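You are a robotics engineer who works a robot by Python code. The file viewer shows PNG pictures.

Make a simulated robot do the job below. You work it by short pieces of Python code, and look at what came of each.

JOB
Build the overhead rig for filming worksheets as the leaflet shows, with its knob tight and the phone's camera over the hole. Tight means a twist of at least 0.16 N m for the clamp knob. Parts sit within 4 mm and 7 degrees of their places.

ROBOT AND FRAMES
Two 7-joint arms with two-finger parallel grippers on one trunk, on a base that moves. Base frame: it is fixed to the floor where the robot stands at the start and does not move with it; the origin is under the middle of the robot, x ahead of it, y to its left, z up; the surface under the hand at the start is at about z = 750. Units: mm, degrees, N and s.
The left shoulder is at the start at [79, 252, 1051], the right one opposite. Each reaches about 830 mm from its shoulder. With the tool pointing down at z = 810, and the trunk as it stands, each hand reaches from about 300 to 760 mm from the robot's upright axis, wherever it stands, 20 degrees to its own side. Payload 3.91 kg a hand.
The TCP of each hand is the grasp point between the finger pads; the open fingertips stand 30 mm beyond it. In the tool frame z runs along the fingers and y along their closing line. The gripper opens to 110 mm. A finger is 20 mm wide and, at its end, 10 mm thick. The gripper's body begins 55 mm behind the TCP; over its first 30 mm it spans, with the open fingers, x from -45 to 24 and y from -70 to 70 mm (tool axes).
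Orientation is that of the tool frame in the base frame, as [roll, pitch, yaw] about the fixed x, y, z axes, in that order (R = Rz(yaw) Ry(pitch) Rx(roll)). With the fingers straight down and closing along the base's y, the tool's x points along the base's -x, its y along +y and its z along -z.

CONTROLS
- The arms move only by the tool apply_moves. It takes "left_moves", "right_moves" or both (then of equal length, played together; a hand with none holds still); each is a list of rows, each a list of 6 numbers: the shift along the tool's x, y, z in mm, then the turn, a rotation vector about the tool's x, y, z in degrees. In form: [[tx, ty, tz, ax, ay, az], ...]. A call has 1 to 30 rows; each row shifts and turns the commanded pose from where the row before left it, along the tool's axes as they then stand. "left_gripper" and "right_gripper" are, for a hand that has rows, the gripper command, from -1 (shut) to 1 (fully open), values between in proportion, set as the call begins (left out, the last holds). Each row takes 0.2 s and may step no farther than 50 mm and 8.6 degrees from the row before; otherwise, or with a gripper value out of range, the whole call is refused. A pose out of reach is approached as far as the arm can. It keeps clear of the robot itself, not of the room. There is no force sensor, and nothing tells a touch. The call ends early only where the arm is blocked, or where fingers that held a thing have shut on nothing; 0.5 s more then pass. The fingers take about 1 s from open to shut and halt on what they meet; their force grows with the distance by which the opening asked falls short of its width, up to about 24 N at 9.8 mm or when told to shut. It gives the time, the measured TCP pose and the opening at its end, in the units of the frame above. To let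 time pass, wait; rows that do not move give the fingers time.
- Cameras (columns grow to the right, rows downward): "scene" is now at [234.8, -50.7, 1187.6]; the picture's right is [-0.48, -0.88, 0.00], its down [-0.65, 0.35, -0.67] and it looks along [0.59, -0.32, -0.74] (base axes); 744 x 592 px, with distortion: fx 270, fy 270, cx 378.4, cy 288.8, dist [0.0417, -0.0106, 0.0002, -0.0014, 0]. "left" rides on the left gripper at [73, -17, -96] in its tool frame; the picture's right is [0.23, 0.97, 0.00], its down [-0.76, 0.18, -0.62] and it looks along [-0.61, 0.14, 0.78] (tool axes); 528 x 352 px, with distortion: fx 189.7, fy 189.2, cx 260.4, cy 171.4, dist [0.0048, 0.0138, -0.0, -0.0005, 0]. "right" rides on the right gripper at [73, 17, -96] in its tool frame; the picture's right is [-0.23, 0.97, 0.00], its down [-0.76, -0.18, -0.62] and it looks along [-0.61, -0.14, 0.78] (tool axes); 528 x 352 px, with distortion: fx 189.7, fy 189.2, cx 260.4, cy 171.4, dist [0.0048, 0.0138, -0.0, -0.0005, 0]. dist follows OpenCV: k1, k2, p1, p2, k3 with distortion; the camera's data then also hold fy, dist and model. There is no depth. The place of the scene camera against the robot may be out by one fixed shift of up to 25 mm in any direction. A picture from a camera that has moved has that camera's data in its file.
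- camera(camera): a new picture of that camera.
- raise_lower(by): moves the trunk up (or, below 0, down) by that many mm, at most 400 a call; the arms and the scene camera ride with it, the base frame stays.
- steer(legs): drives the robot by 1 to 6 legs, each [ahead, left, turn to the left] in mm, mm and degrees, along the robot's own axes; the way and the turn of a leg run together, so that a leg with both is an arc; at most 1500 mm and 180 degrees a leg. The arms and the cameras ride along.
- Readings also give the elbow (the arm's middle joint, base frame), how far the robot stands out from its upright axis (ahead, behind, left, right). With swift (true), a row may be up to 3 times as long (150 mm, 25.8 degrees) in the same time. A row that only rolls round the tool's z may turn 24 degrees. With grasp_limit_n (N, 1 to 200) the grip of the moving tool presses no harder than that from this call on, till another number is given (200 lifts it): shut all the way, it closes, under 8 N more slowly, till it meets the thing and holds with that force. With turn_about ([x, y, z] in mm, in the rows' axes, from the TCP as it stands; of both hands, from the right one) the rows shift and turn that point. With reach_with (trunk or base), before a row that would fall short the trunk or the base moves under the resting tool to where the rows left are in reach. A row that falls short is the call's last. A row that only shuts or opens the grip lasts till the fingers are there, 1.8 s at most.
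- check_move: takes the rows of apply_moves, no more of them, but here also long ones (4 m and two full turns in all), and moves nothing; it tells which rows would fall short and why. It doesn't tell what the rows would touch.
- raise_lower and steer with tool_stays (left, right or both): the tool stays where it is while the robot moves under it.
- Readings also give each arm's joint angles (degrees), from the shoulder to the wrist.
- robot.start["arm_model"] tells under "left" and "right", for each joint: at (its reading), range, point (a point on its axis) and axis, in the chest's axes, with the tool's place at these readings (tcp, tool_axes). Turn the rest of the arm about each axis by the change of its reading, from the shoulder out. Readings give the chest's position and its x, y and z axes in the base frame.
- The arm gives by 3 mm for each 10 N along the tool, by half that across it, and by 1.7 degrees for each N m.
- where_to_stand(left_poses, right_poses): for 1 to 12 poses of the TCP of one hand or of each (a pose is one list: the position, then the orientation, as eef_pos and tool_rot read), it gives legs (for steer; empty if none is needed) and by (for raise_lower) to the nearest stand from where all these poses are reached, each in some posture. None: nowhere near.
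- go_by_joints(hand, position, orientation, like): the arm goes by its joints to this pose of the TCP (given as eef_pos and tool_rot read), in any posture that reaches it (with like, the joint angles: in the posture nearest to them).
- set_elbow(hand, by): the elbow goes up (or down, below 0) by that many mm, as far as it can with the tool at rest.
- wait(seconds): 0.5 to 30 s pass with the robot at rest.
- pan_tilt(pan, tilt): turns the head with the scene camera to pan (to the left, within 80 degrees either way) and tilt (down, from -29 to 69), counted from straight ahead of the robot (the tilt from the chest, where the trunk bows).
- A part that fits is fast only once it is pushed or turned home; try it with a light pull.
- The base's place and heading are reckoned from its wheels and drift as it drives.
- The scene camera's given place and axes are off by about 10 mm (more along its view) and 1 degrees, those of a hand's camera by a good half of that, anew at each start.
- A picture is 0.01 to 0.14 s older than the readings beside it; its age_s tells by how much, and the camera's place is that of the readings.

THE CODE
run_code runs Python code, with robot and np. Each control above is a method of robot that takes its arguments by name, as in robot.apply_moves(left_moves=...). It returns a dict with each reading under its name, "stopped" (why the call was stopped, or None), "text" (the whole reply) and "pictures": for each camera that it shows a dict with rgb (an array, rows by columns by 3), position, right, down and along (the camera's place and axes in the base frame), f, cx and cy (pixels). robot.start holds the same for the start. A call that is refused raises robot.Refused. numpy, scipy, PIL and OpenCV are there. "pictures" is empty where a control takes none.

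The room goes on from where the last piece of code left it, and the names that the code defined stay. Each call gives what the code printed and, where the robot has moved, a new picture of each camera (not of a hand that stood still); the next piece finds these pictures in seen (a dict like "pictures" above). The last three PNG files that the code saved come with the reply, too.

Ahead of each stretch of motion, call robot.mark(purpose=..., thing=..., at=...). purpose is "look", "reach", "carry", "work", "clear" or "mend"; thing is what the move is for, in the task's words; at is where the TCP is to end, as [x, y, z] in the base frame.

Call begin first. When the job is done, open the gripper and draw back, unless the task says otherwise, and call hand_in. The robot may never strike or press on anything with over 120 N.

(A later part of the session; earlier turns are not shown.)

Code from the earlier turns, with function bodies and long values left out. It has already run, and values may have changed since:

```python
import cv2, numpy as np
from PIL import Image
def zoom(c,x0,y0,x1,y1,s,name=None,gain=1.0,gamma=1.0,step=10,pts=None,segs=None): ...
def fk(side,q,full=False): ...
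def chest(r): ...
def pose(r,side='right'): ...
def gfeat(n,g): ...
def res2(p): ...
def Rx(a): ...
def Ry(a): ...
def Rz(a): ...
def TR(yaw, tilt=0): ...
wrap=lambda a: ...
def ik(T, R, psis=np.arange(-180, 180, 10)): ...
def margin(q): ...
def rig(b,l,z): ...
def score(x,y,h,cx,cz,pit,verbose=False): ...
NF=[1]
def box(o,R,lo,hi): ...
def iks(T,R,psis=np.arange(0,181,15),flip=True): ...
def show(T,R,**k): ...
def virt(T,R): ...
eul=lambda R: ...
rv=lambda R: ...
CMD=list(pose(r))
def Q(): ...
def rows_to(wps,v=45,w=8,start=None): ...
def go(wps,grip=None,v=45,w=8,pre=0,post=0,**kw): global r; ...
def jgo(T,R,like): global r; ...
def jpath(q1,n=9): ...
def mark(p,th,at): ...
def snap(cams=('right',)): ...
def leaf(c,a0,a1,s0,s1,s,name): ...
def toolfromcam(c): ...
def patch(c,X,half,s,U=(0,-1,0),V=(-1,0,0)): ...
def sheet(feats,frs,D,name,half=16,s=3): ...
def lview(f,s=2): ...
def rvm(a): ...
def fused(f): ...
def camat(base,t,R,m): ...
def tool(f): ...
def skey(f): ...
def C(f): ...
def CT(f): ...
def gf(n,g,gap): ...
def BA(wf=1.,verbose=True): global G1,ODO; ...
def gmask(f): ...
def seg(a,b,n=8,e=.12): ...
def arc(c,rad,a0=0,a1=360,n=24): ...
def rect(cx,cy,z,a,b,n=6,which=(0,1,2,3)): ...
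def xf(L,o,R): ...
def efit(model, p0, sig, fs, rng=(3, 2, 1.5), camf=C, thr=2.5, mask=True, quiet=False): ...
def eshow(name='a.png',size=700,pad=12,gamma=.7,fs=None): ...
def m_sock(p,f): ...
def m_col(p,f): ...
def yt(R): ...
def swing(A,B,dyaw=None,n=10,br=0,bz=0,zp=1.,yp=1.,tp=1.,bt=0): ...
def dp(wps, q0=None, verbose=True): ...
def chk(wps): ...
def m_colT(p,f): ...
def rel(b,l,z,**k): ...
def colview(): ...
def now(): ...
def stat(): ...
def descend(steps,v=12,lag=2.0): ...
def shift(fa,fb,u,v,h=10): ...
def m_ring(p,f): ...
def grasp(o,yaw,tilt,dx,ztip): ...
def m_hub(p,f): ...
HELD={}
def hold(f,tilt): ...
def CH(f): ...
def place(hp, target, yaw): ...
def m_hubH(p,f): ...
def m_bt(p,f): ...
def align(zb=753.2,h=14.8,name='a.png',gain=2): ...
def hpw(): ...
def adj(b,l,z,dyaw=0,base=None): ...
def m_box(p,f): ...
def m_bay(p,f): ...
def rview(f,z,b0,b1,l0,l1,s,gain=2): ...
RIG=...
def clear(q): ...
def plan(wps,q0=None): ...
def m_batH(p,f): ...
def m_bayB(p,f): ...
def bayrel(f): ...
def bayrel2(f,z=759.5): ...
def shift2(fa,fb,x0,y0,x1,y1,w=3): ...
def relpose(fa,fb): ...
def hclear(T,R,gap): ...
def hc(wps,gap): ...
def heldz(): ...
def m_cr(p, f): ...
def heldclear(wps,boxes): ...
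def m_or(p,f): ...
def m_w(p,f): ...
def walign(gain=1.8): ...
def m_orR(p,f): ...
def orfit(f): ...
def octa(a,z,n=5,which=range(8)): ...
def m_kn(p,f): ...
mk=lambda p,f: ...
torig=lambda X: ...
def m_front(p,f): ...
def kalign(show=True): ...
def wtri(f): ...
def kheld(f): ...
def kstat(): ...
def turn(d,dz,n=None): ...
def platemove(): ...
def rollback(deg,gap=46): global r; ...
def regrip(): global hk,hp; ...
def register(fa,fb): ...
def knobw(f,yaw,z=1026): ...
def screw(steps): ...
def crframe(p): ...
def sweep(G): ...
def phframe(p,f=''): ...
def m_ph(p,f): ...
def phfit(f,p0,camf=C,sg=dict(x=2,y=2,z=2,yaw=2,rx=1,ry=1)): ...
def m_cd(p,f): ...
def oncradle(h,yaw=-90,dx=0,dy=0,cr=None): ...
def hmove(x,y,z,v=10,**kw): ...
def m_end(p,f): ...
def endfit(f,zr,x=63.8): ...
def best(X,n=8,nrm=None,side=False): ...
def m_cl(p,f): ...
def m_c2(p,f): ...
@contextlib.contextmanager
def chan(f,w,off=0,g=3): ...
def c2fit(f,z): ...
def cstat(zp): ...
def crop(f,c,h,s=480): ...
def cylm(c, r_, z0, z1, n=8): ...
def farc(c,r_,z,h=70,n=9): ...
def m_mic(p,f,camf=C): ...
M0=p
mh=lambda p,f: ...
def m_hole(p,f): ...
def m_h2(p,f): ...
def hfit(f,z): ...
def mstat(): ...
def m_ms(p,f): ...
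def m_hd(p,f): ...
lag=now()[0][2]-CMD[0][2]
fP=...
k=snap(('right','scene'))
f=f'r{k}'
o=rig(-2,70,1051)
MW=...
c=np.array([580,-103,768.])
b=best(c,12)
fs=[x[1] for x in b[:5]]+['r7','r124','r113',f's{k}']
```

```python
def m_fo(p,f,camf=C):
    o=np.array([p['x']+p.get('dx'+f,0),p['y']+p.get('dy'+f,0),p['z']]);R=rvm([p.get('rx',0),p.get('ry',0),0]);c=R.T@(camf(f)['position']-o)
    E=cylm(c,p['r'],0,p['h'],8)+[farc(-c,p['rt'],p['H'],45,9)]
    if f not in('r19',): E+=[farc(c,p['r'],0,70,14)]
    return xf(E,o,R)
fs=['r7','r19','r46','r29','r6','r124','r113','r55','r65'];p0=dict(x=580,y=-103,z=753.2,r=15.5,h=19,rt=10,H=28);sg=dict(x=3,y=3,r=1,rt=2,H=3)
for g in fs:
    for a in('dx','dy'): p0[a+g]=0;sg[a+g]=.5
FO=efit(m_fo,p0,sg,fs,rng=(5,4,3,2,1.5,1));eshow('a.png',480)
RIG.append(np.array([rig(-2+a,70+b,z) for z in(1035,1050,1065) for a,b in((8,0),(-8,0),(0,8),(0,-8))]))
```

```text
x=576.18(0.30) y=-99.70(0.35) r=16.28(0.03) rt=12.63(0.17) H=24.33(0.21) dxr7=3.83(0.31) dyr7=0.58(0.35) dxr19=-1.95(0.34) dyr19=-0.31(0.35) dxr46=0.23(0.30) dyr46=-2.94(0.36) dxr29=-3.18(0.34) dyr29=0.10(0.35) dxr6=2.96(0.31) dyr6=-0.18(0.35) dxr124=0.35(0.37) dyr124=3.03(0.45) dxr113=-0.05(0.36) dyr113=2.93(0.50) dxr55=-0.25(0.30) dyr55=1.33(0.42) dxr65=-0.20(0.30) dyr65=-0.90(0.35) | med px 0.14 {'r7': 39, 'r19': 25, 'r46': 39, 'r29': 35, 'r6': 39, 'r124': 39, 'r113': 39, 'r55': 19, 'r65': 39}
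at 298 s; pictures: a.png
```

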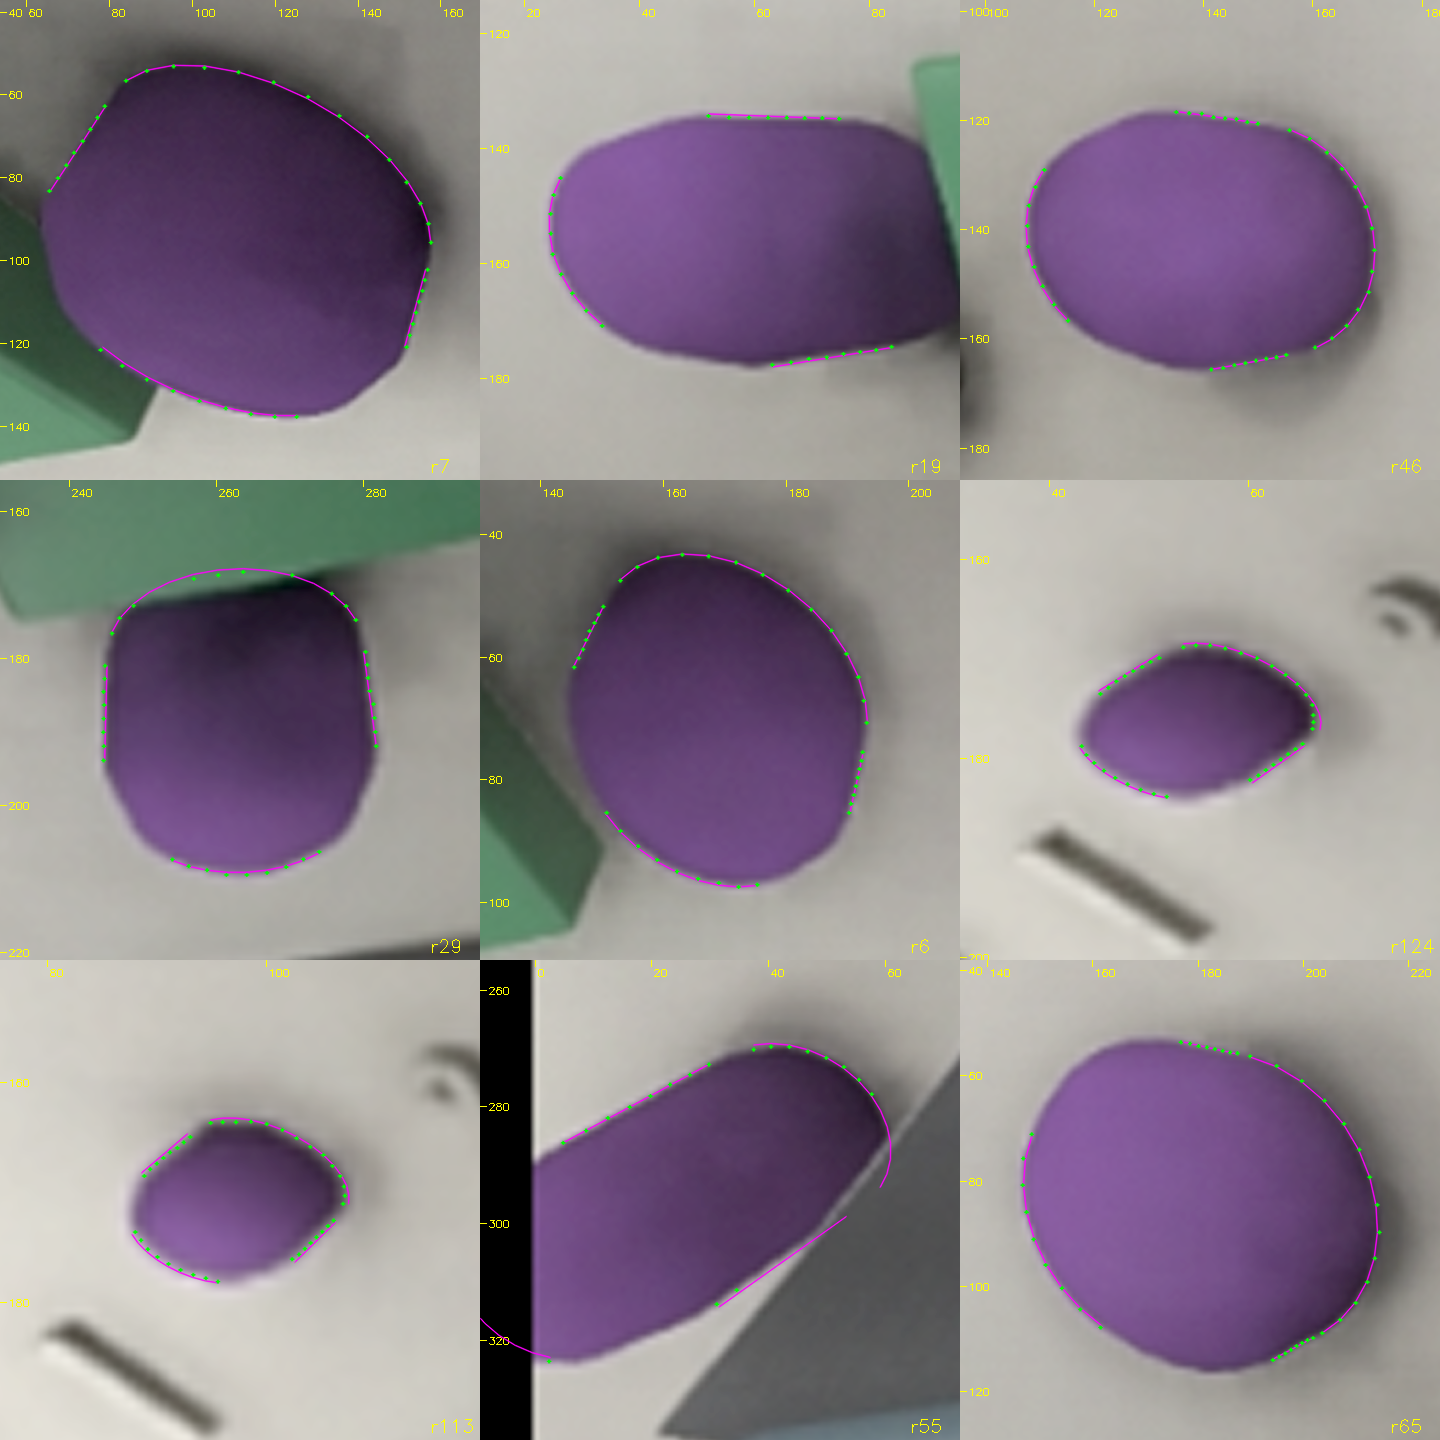

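```python
p0.update(x=577,y=-101,z=756,r=15.9,rt=12.3,H=24,h=18);sg['z']=4
FO=efit(m_fo,p0,sg,fs,rng=(4,3,2,1.5,1))
up=(CMD[0]+[0,0,52],CMD[1],25);G=grasp([FO['x'],FO['y']],130,0,0,FO['z']+3);H=(G[0]+[0,0,42],G[1])
W=[up]+swing(up,H,None,9,zp=2,bz=0,br=-5);hc(W,50);plan(W+[G])
```

```text
x=577.04(0.31) y=-101.05(0.32) r=15.85(0.04) rt=12.75(0.12) H=23.14(0.17) dxr7=0.08(0.35) dyr7=0.89(0.28) dxr19=0.51(0.47) dyr19=-0.09(0.28) dxr46=0.36(0.34) dyr46=0.62(0.46) dxr29=-0.43(0.48) dyr29=-0.28(0.27) dxr6=0.22(0.32) dyr6=0.14(0.28) dxr124=-0.66(0.34) dyr124=-0.11(0.35) dxr113=-0.87(0.36) dyr113=0.11(0.33) dxr55=0.53(0.38) dyr55=-3.42(0.47) dxr65=-0.37(0.33) dyr65=-0.76(0.28) z=756.56(0.27) | med px 0.12 {'r7': 39, 'r19': 25, 'r46': 39, 'r29': 35, 'r6': 39, 'r124': 39, 'r113': 39, 'r55': 18, 'r65': 39}
hand clear [20, 35, 88, 145, 191, 213, 220, 170, 128, 102]
margin [11, 4, 2, 4, 7, 10, 15, 20, 26, 27, 31] 
psi [60, 55, 55, 60, 65, 70, 75, 80, 85, 85, 85] maxstep 32 
clear [157, 140, 116, 107, 98, 91, 88, 92, 98, 90, 83] 
end q [  80.   44.  -84.  113. -119.   83.  -46.]
13 every row is in reach
at 298 s; pictures: scene
```

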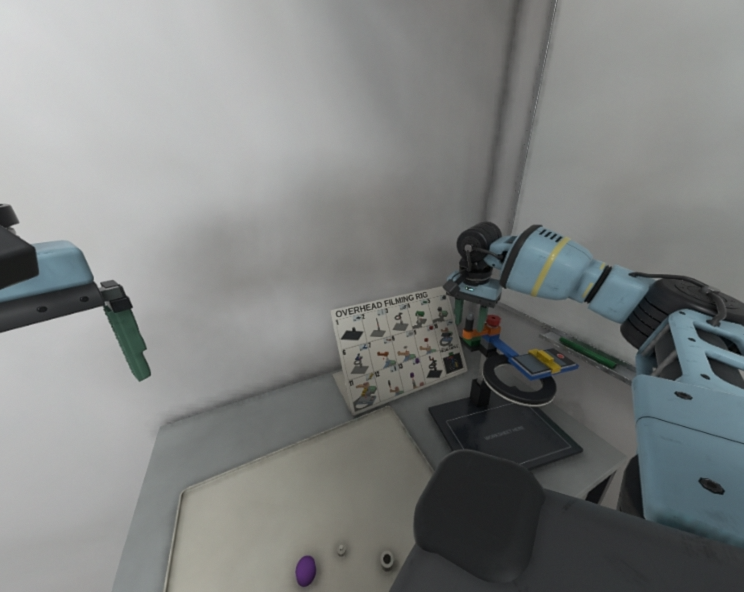

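```python
G=grasp([577,-101],135,-10,-1.2,758);H=(G[0]+[0,0,40],G[1])
up=(CMD[0]+[0,0,48],CMD[1],25);W=[up]+swing(up,H,None,9,zp=2,bz=0,br=0);hc(W,50)
h=plan(W+[G],Q())
P=grasp(rig(-2,70,0),125,-10,-1.2,1088);W2=[H]+swing(H,P,None,9,zp=2,br=5);plan(W2,h[-1][0])
if chk(W+[G]):
    go([up],grip=50);mark('reach','foam cover',G[0]);go(W[1:]);k=snap(('right','scene'));f=f'r{k}'
    F0={a:b for a,b in FO.items() if a[0]!='d'};p=efit(m_fo,F0,dict(x=2,y=2,z=.7,H=2),[f],rng=(3,2,1.5,1));eshow()
```

```text
hand clear [19, 32, 89, 147, 198, 206, 220, 171, 127, 101]
margin [11, 4, 1, 3, 5, 7, 10, 14, 18, 20, 24] 
psi [60, 55, 55, 60, 65, 70, 75, 80, 85, 85, 85] maxstep 29 
clear [154, 136, 109, 100, 92, 88, 90, 99, 102, 101, 96] 
end q [  79.   40.  -86.  114. -128.   91.  -45.]
margin [20, 18, 14, 10, 8, 6, 4, 3, 14, 24] 
psi [85, 85, 80, 75, 70, 65, 60, 55, 65, 75] maxstep 51 
clear [101, 103, 102, 94, 93, 98, 107, 118, 166, 176] 
end q [  55.  108.  -27.   92.  -83.   91. -117.]
12 every row is in reach
t 299.3 stop None | tcp [ 635.91 -577.62 1107.11] err(rig) [ 1.46 -0.87  3.7 ] rot [ 0.05  0.05 -0.05] gap 49.7 q [108.  95. -64.  90. -98. 109. -98.] elb [ 336. -572. 1186.]
t 303.3 stop None | tcp [576.1  -95.43 832.82] err(rig) [0.87 3.24 5.28] rot [-0.   -0.06 -0.11] gap 49.7 q [  87.   41.  -88.  118. -122.   93.  -42.] elb [ 534. -375. 1055.]
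frame 149
x=577.54(0.13) y=-101.92(0.16) z=756.51(0.48) H=23.28(0.29) | med px 0.02 {'r149': 39}
at 303 s; pictures: scene, right, a.png
```

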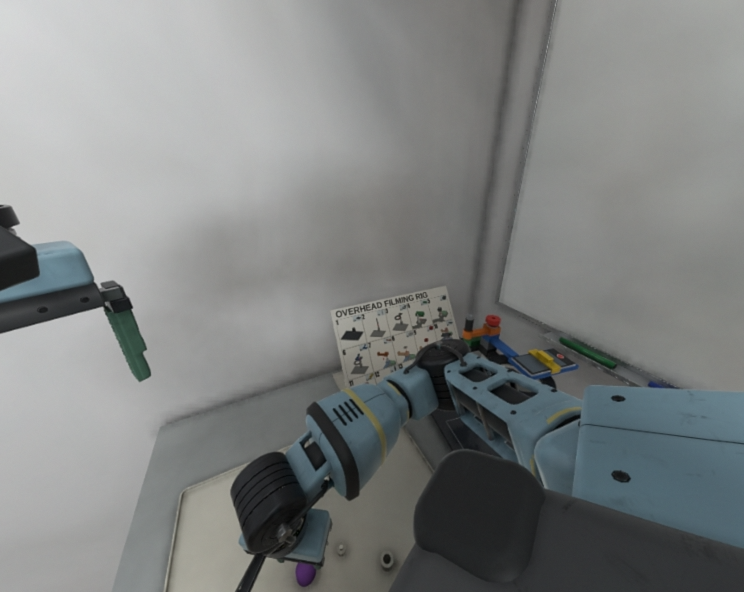

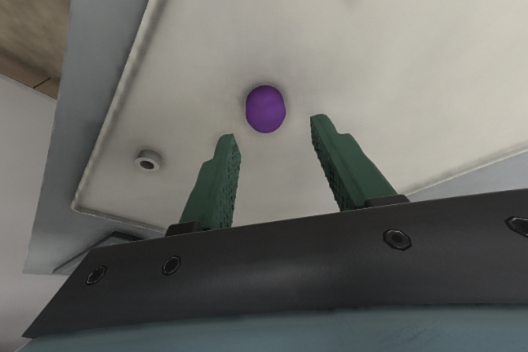

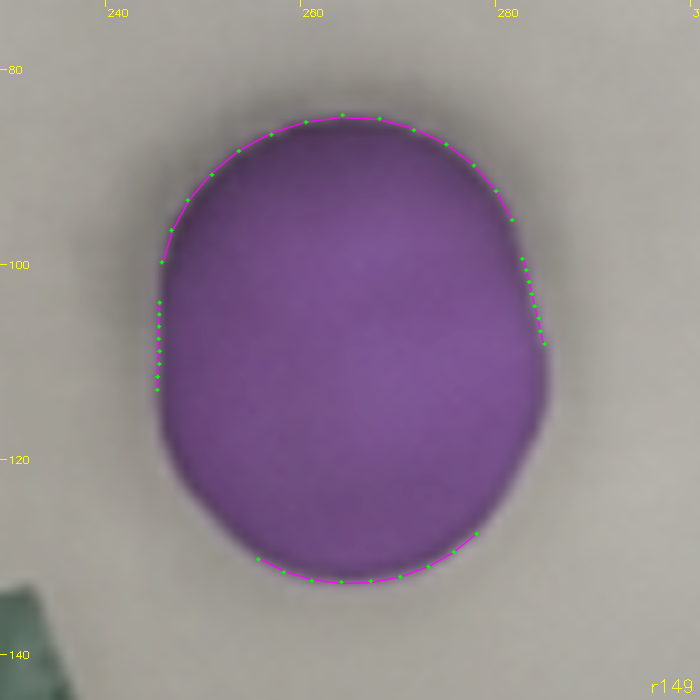

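```python
G=grasp([576.5,-103.4],135,-10,-1.2,757);go([G],v=25);k=snap();f=f'r{k}'
p=efit(m_fo,p,dict(x=2,y=2,z=.7),[f],rng=(3,2,1.5,1));eshow();t,R=fused(f);d=R.T@([p['x'],p['y'],766.5]-t);print('foam mid in tool',d)
if abs(d[0])<3 and abs(d[1])<2.5 and 20<d[2]<28:
    go([(CMD[0]+CMD[1]@[0,d[1],0],CMD[1])] if abs(d[1])>.6 else [],grip=0,post=1);k=snap();f=f'r{k}';hold(f,-10)
    fh=lambda p,f:m_fo(p,f,CH)
    FH=efit(fh,{**p,'x':1,'y':0},dict(x=2,y=2,z=.5),[f],rng=(3,2,1.5,1),camf=CH,mask=False);eshow()
```

```text
t 304.0 stop None | tcp [575.78 -99.37 792.74] err(rig) [1.57 1.86 6.19] rot [ 0.01 -0.03 -0.13] gap 49.7 q [  83.   41.  -91.  115. -126.   89.  -43.] elb [ 534. -375. 1037.]
frame 150
x=577.93(0.13) y=-101.27(0.12) z=757.07(0.21) | med px 0.13 {'r150': 39}
foam mid in tool [ 1.74  0.17 26.34]
t 304.7 stop None | tcp [575.46 -99.36 792.67] err(rig) [1.26 1.76 6.13] rot [-0.02 -0.05 -0.09] gap 31.1 q [  83.   41.  -91.  115. -126.   89.  -43.] elb [ 534. -375. 1037.]
frame 151
tip z 763.1301734228466 tilt -10.053663908372489
x=2.35(0.15) y=0.21(0.06) z=757.33(0.19) | med px 0.12 {'r151': 38}
at 305 s; pictures: scene, right, a.png
```

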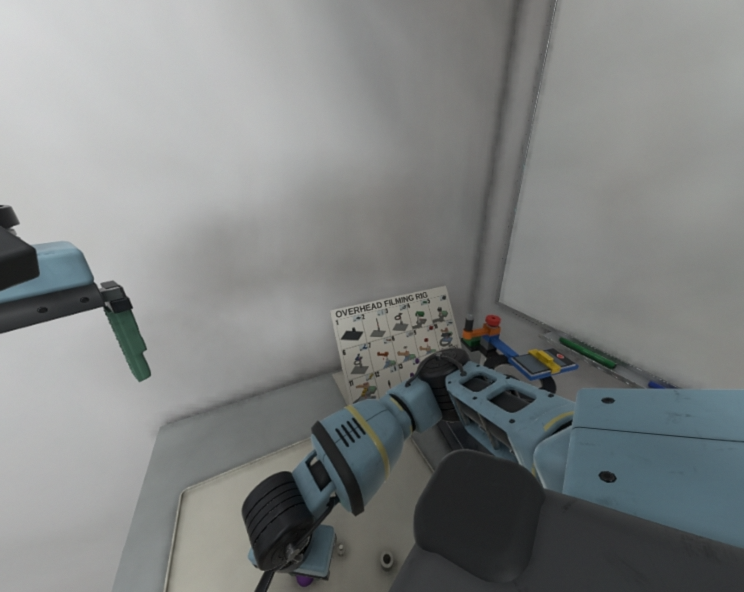

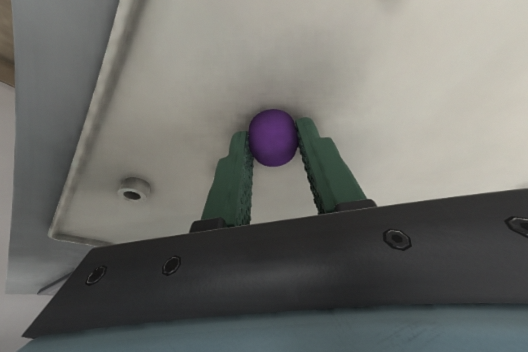

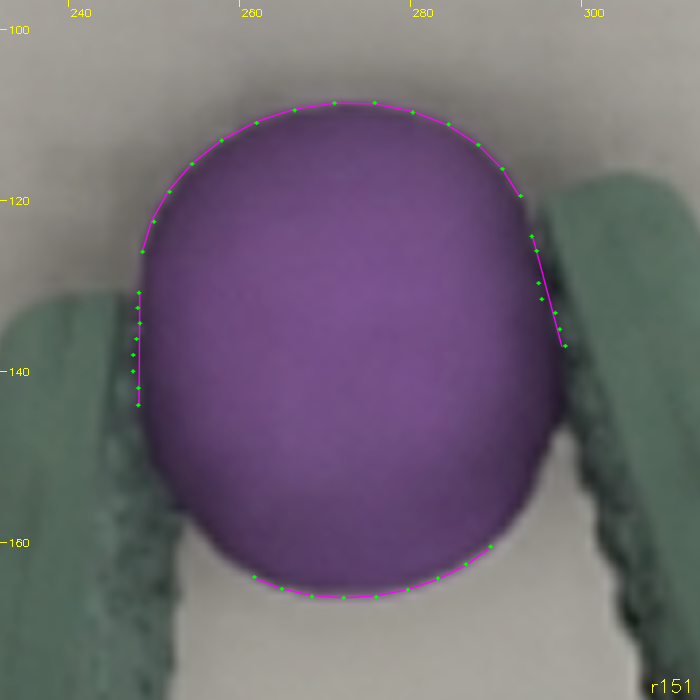

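```python
hp=np.array([2.15,.15,753.4]);ZM=rvm([-.7,-.9,0]);MTOP=np.array([MW['x'],MW['y'],MW['z']])+ZM@[0,0,14.7]
def onmic(h,yaw): Z=ZM@Rz(yaw);return MTOP+ZM@[0,0,h]+Z@(HELD['T']-hp),Z@HELD['R']
up=(CMD[0]+[0,0,30],CMD[1],15);ok=False
for y1,br in((135,5),(135,-10),(145,-20)):
    W=[up]+swing(up,onmic(20,y1),None,9,zp=2,br=br)+[(*onmic(3,y1),12)];hc(W,31);heldclear(W,[([-16,-16,0],[16,16,28])])
    if plan(W+[onmic(-22,y1)]): ok=True;break
if ok:
    mark('carry','foam cover',onmic(-14,y1)[0]);go(W);k=snap(('right','scene'));f=f'r{k}';heldz();zoom(C(f),220,60,330,180,8,'a.png',gamma=.6);zoom(C(f's{k}'),450,285,510,345,14,'b.png',gamma=.6);zoom(C(f's{k}'),275,535,355,592,10,'c.png')
```

```text
hand clear [105, 131, 180, 229, 213, 188, 146, 88, 37, 29, 14]
held clear [115, 136, 178, 223, 209, 207, 156, 97, 40, 20, 3]
margin [21, 19, 14, 11, 9, 7, 6, 5, 8, 15, 19, 25] 
psi [85, 85, 80, 75, 70, 65, 60, 55, 55, 60, 65, 70] maxstep 10 
clear [98, 100, 98, 92, 93, 101, 112, 124, 152, 177, 164, 141] 
end q [  77.  104.  -47.   96.  -90.   90. -125.]
14 every row is in reach
t 309.5 stop None | tcp [ 630.99 -575.86 1110.24] err(rig) [-1.03  0.17  3.08] rot [-0.2  -0.1  -0.47] gap 31.1 q [ 114.   98.  -69.   95.  -98.  105. -126.] elb [ 319. -576. 1182.]
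frame 152
held [  -3.33   70.12 1071.06]
at 310 s; pictures: scene, right, a.png, b.png, c.png
```

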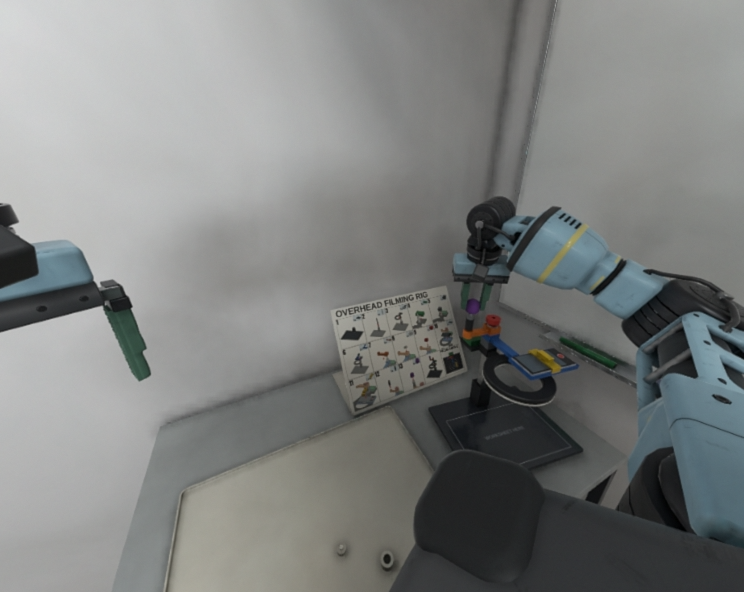

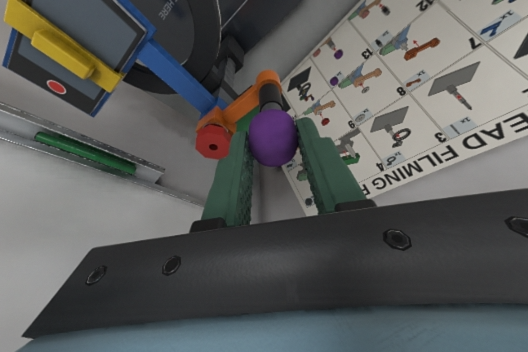

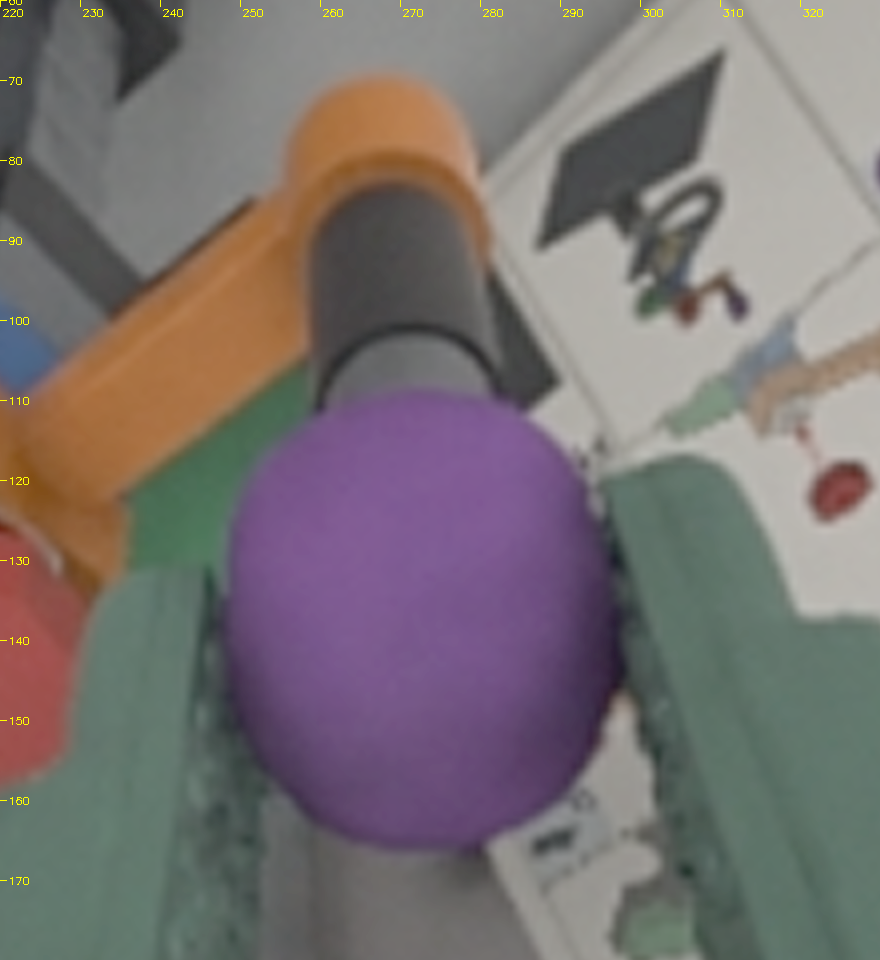

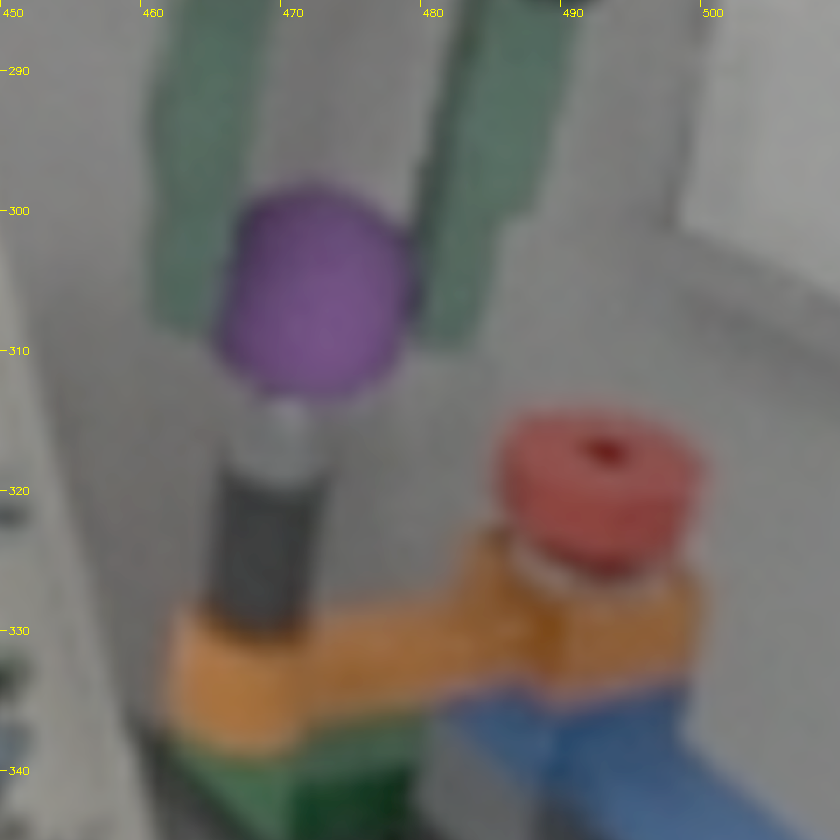

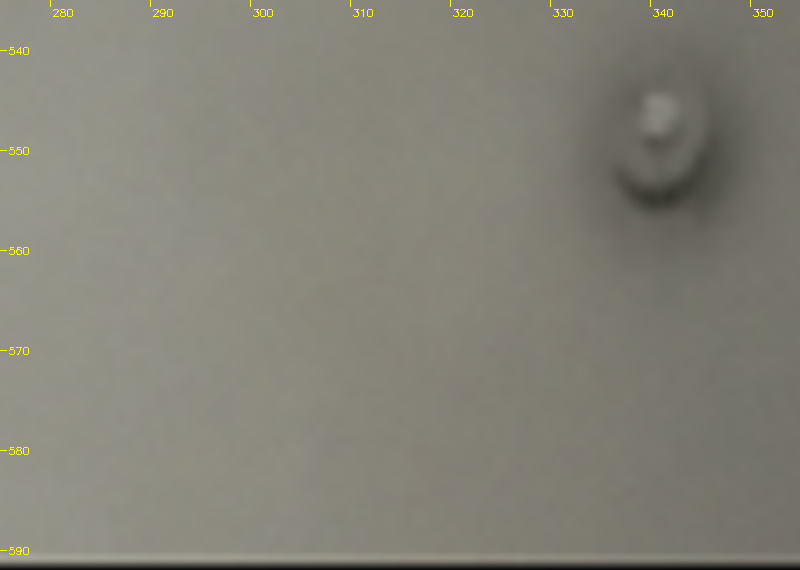

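```python
def m_m2(p,f):
    o=np.array([p['x'],p['y'],p['z']]);R=rvm([p['rx'],p['ry'],0]);c=R.T@(CH(f)['position']-o)
    E=cylm(c,9.2,p['z1'],-30.8,10)+[farc(c,9.2,-30.8,55)]
    if p['z1']==0: E+=[farc(c,8.15,0,60)]
    return xf(E,o,R)
def fstat(new=True):
    k=snap() if new else NF[0];f=f'r{k}';z=753.4-(heldz()-1050.3)
    efit(fh,FH,dict(x=2,y=2,H=2),[f],rng=(3,2,1.5,1),camf=CH,mask=False)
    q=efit(m_m2,dict(x=2,y=0,z=z,rx=0,ry=0,z1=0 if z<740 else -10),dict(x=3,y=3,rx=1.5,ry=1.5 if z<740 else .1),[f],rng=(3,2,1.5,1),camf=CH,mask=False)
    print('head top in hand',np.array([q['x'],q['y'],q['z']])+rvm([q['rx'],q['ry'],0])@[0,0,14.7]);eshow('a.png',700,pad=25);return f,q
f,q=fstat(False)
```

```text
held [  -3.33   70.12 1071.06]
x=2.35(0.08) y=0.15(0.07) H=23.33(0.13) | med px 0.11 {'r152': 35}
x=0.66(0.07) y=-1.29(0.10) rx=-0.16(0.31) ry=0.43(0.22) | med px 0.11 {'r152': 38}
head top in hand [  0.77  -1.25 747.34]
at 310 s; pictures: a.png
```

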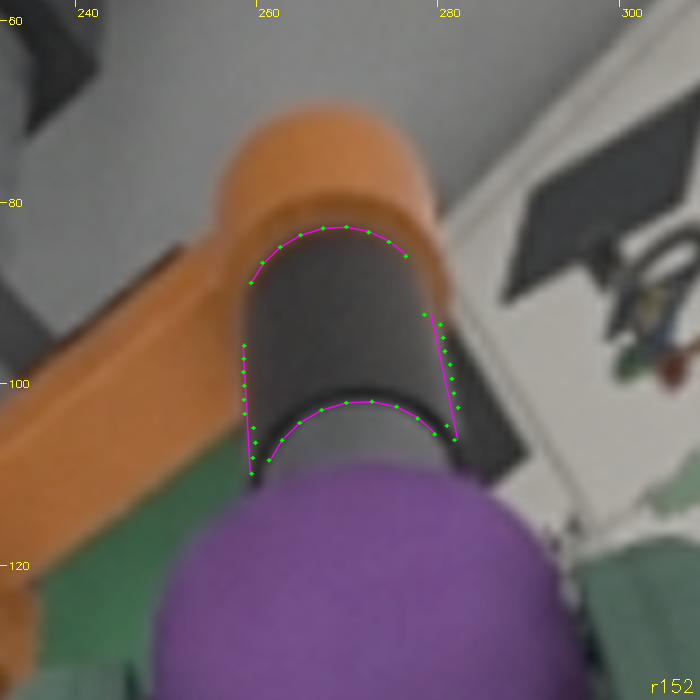

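```python
go([(CMD[0]+CMD[1]@HELD['R'].T@d,CMD[1]) for d in([-1.3,-1.2,-3],[-1.3,-1.2,-6.5])],v=5);f,q=fstat()
```

```text
t 310.3 stop None | tcp [ 631.88 -576.23 1103.64] err(rig) [-1.87 -0.38  2.94] rot [-0.17 -0.11 -0.48] gap 31.1 q [ 113.   98.  -70.   95.  -98.  104. -126.] elb [ 320. -579. 1185.]
frame 153
held [  -2.36   70.1  1064.45]
x=2.31(0.10) y=0.12(0.06) H=23.31(0.13) | med px 0.13 {'r153': 36}
x=1.52(0.08) y=-0.14(0.13) rx=-0.02(0.38) ry=0.40(0.24) | med px 0.13 {'r153': 36}
head top in hand [  1.63  -0.13 753.95]
at 310 s; pictures: scene, right, a.png
```

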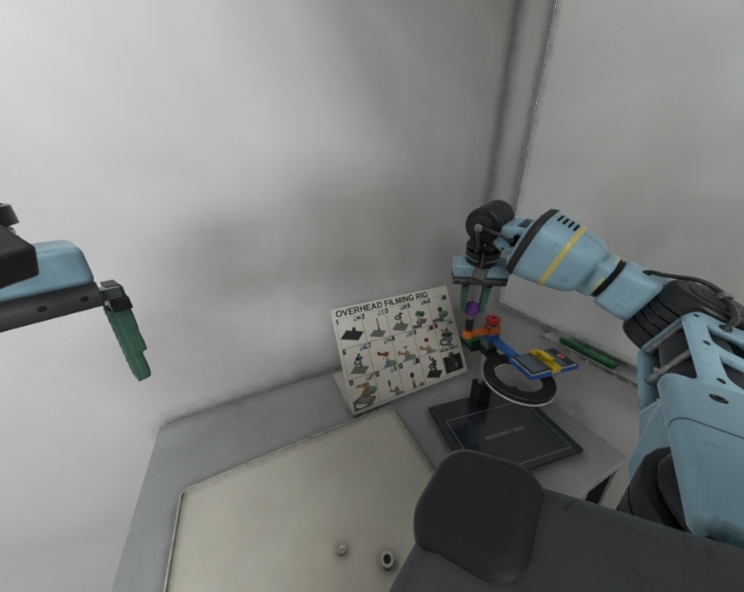

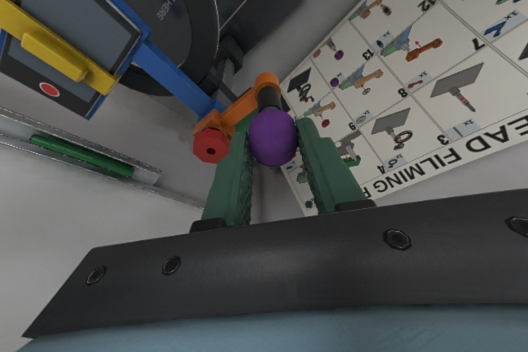

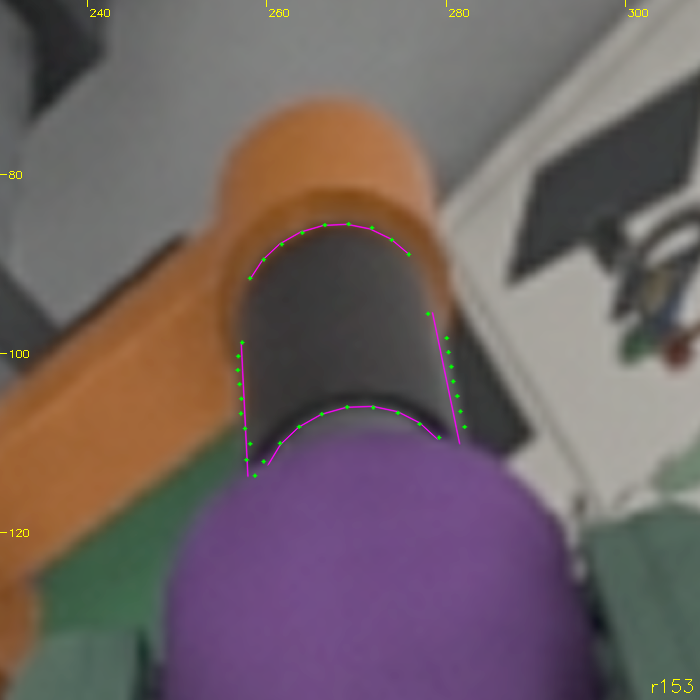

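```python
def fstat():
    k=snap(('right','scene'));f=f'r{k}';z=753.4-(heldz()-1050.3)
    q=efit(lambda p,f:xf([arc((0,0,-30.8),9.2,-55,45,14),arc((0,0,-33.6),11.45,-60,50,14)],[1.9,p['y'],p['z']],np.eye(3)),dict(y=0,z=min(z,fstat.z+fstat.d)),dict(y=2,z=5),[f],camf=CH,rng=(2,1.5,1),mask=False);fstat.z=q['z']
    print('foam in hand',shift2('r153',f,255,150,292,172));eshow('a.png',700,pad=30);zoom(C(f's{k}'),450,285,510,345,14,'b.png',gamma=.6);return f,q
fstat.z=739.3;fstat.d=20
mark('work','foam cover',CMD[0]+[0,0,-15])
go([(CMD[0]+CMD[1]@HELD['R'].T@d,CMD[1]) for d in([-.4,-.3,-3],[-.4,-.3,-10])],v=5);f,q=fstat()
```

```text
t 311.3 stop None | tcp [ 631.93 -577.01 1094.59] err(rig) [-2.23 -1.13  3.89] rot [-0.19 -0.16 -0.48] gap 31.1 q [ 112.   99.  -71.   95.  -98.  102. -126.] elb [ 316. -579. 1186.]
frame 154
held [  -2.01   69.37 1055.41]
y=-0.91(0.10) z=748.71(0.14) | med px 0.13 {'r154': 28}
foam in hand (-0.3, 0.35, 0.85)
at 311 s; pictures: scene, right, a.png, b.png
```

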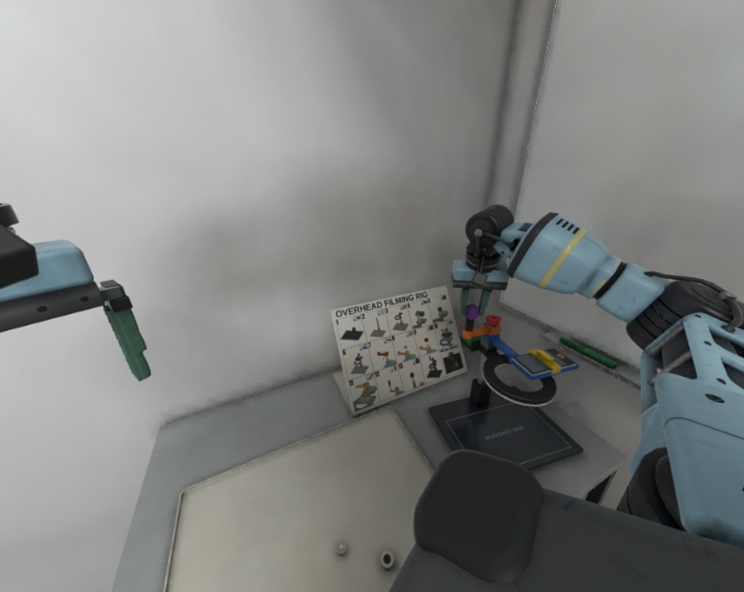

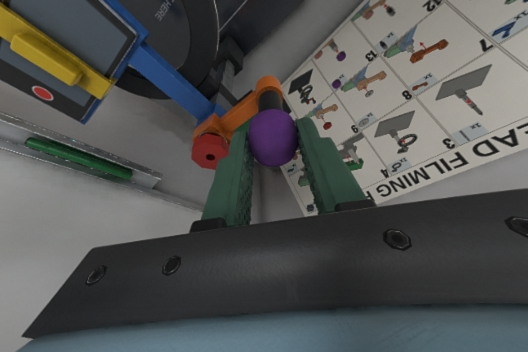

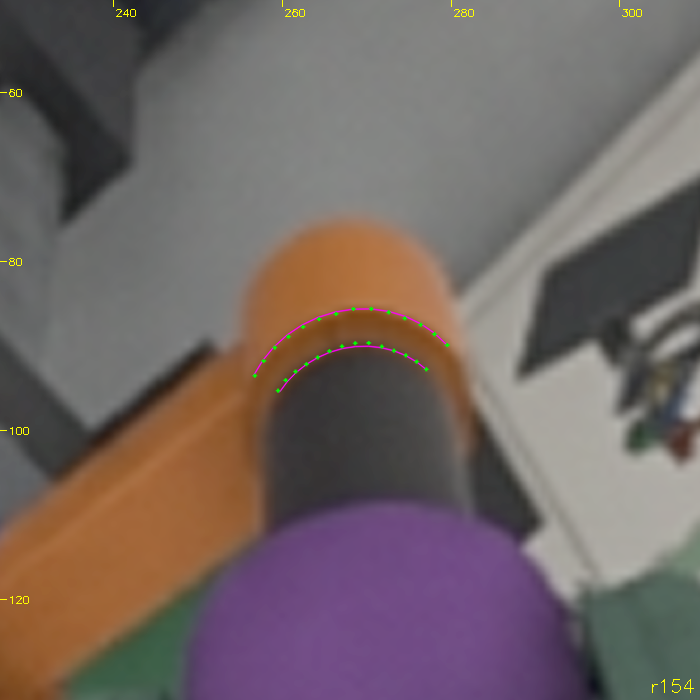

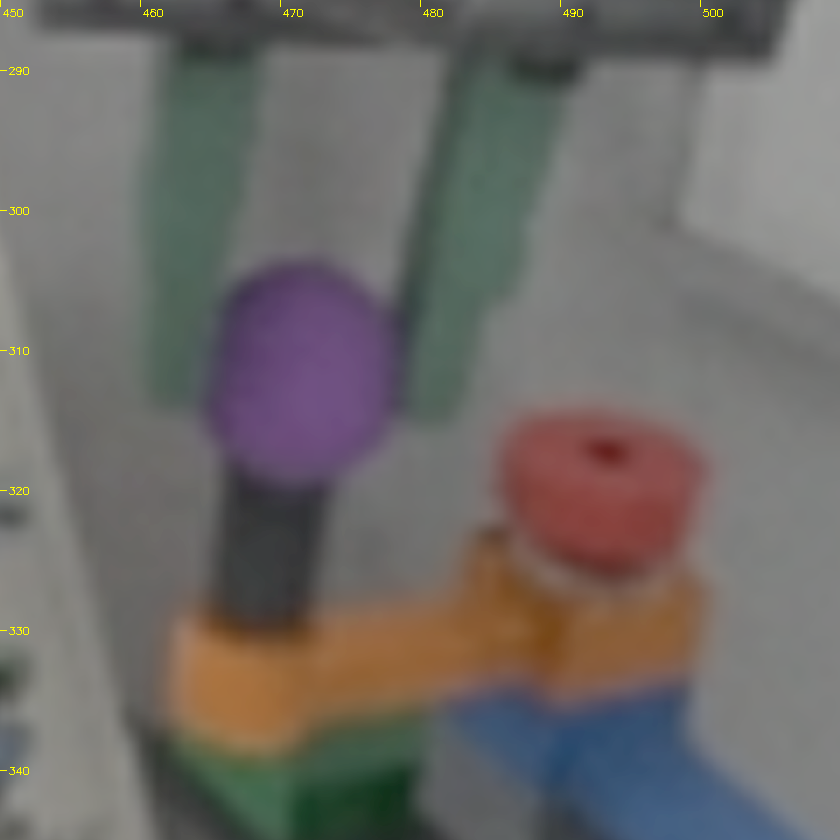

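```python
fstat.d=5;hmove(0,-.3,-9,v=5);f,q=fstat()
```

```text
t 312.0 stop None | tcp [ 633.23 -576.22 1088.16] err(rig) [-1.58 -0.16  6.45] rot [-0.11 -0.39 -0.44] gap 31.1 q [ 112.   99.  -72.   96.  -98.  100. -126.] elb [ 314. -579. 1184.]
frame 155
held [  -0.9    70.62 1048.99]
y=0.09(0.08) z=753.99(0.10) | med px 0.01 {'r155': 28}
foam in hand (-1.3, 0.7, 0.82)
at 312 s; pictures: scene, right, a.png, b.png
```

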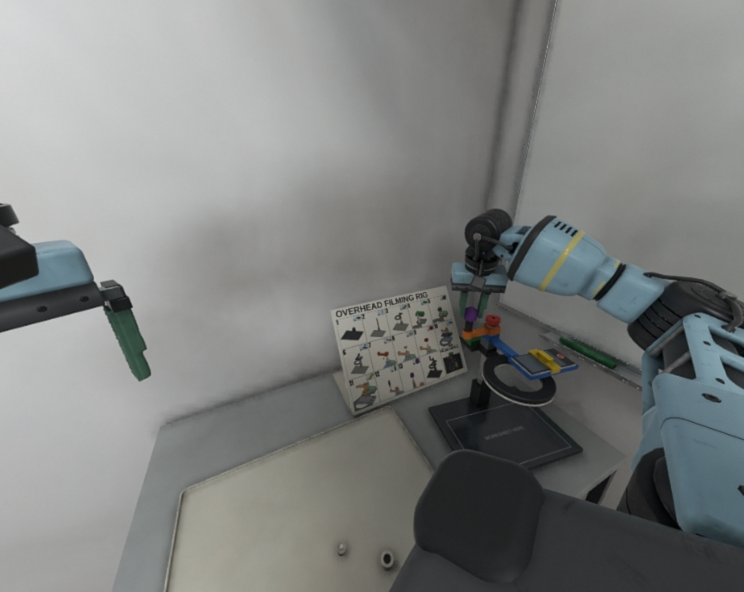

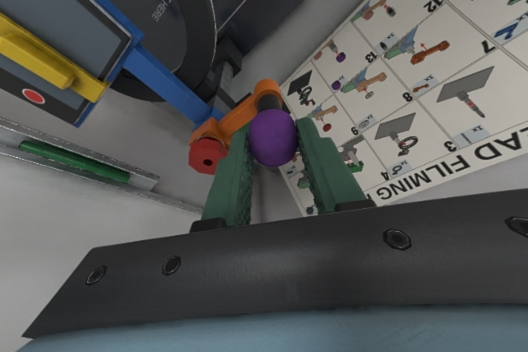

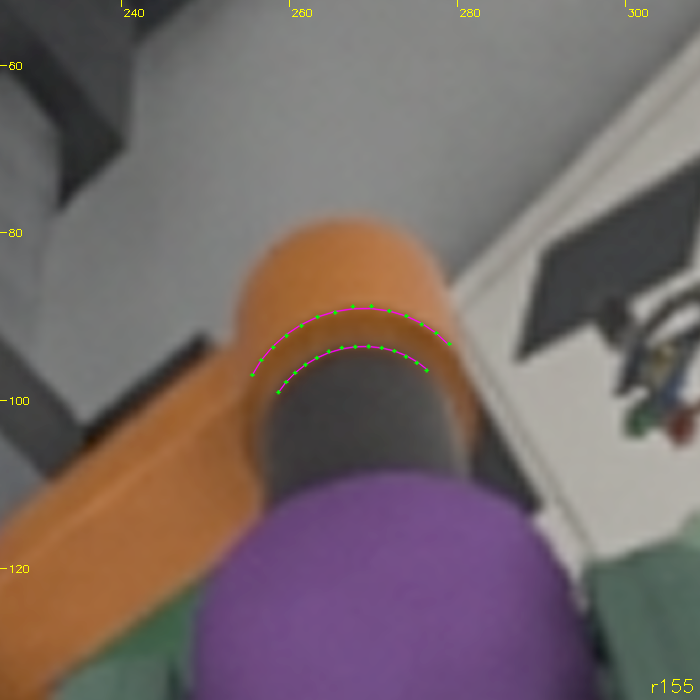

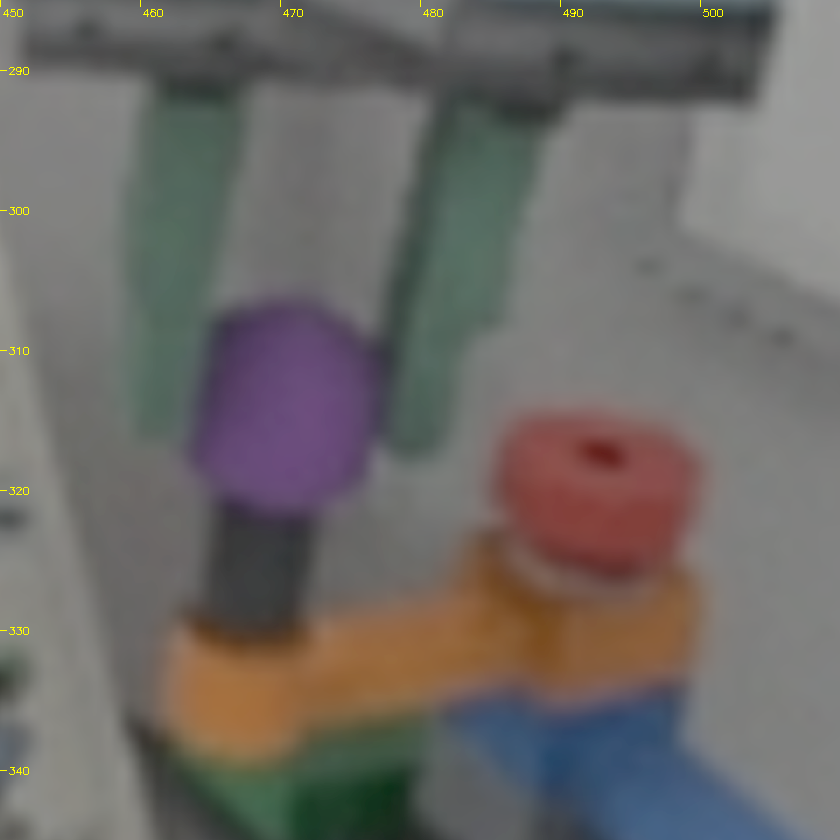

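```python
fstat.d=0;hmove(0,0,-3.5,v=5);fP,q=fstat()
hmove(0,0,10,v=8);f,q=fstat()
Image.fromarray(np.hstack([zoom(C(g),245,70,300,125,12,gamma=.6) for g in(fP,f)])).save('c.png')
for g in(fP,f): efit(lambda p,f:xf([arc((0,0,p['zm']-30.8),9.2,-55,45,14),arc((0,0,p['zo']-33.6),11.45,-60,50,14)],[1.9,p['y'],0],np.eye(3)),dict(y=0,zm=753,zo=753),dict(y=2,zm=5,zo=5),[g],camf=CH,rng=(2,1.5,1),mask=False)
```

```text
t 312.5 stop None | tcp [ 633.48 -575.61 1086.8 ] err(rig) [-1.63  0.52  8.59] rot [-0.17 -0.48 -0.46] gap 31.1 q [ 112.   99.  -72.   96.  -98.  100. -125.] elb [ 310. -580. 1181.]
frame 156
held [  -0.82   71.23 1047.63]
y=0.04(0.11) z=754.06(0.13) | med px 0.12 {'r156': 28}
foam in hand (-1.55, 0.8, 0.82)
t 313.2 stop None | tcp [ 633.44 -576.83 1091.13] err(rig) [-1.05 -0.7   2.92] rot [-0.13 -0.08 -0.44] gap 31.1 q [ 112.   99.  -71.   95.  -98.  101. -126.] elb [ 315. -579. 1181.]
frame 157
held [  -0.7    70.1  1051.94]
y=0.22(0.12) z=753.60(0.16) | med px 0.14 {'r157': 27}
foam in hand (-1.0, 0.65, 0.85)
y=0.02(0.10) zm=753.97(0.14) zo=754.21(0.17) | med px 0.10 {'r156': 28}
y=0.41(0.13) zm=753.76(0.16) zo=752.73(0.19) | med px 0.11 {'r157': 28}
at 313 s; pictures: scene, right, a.png, b.png, c.png
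```

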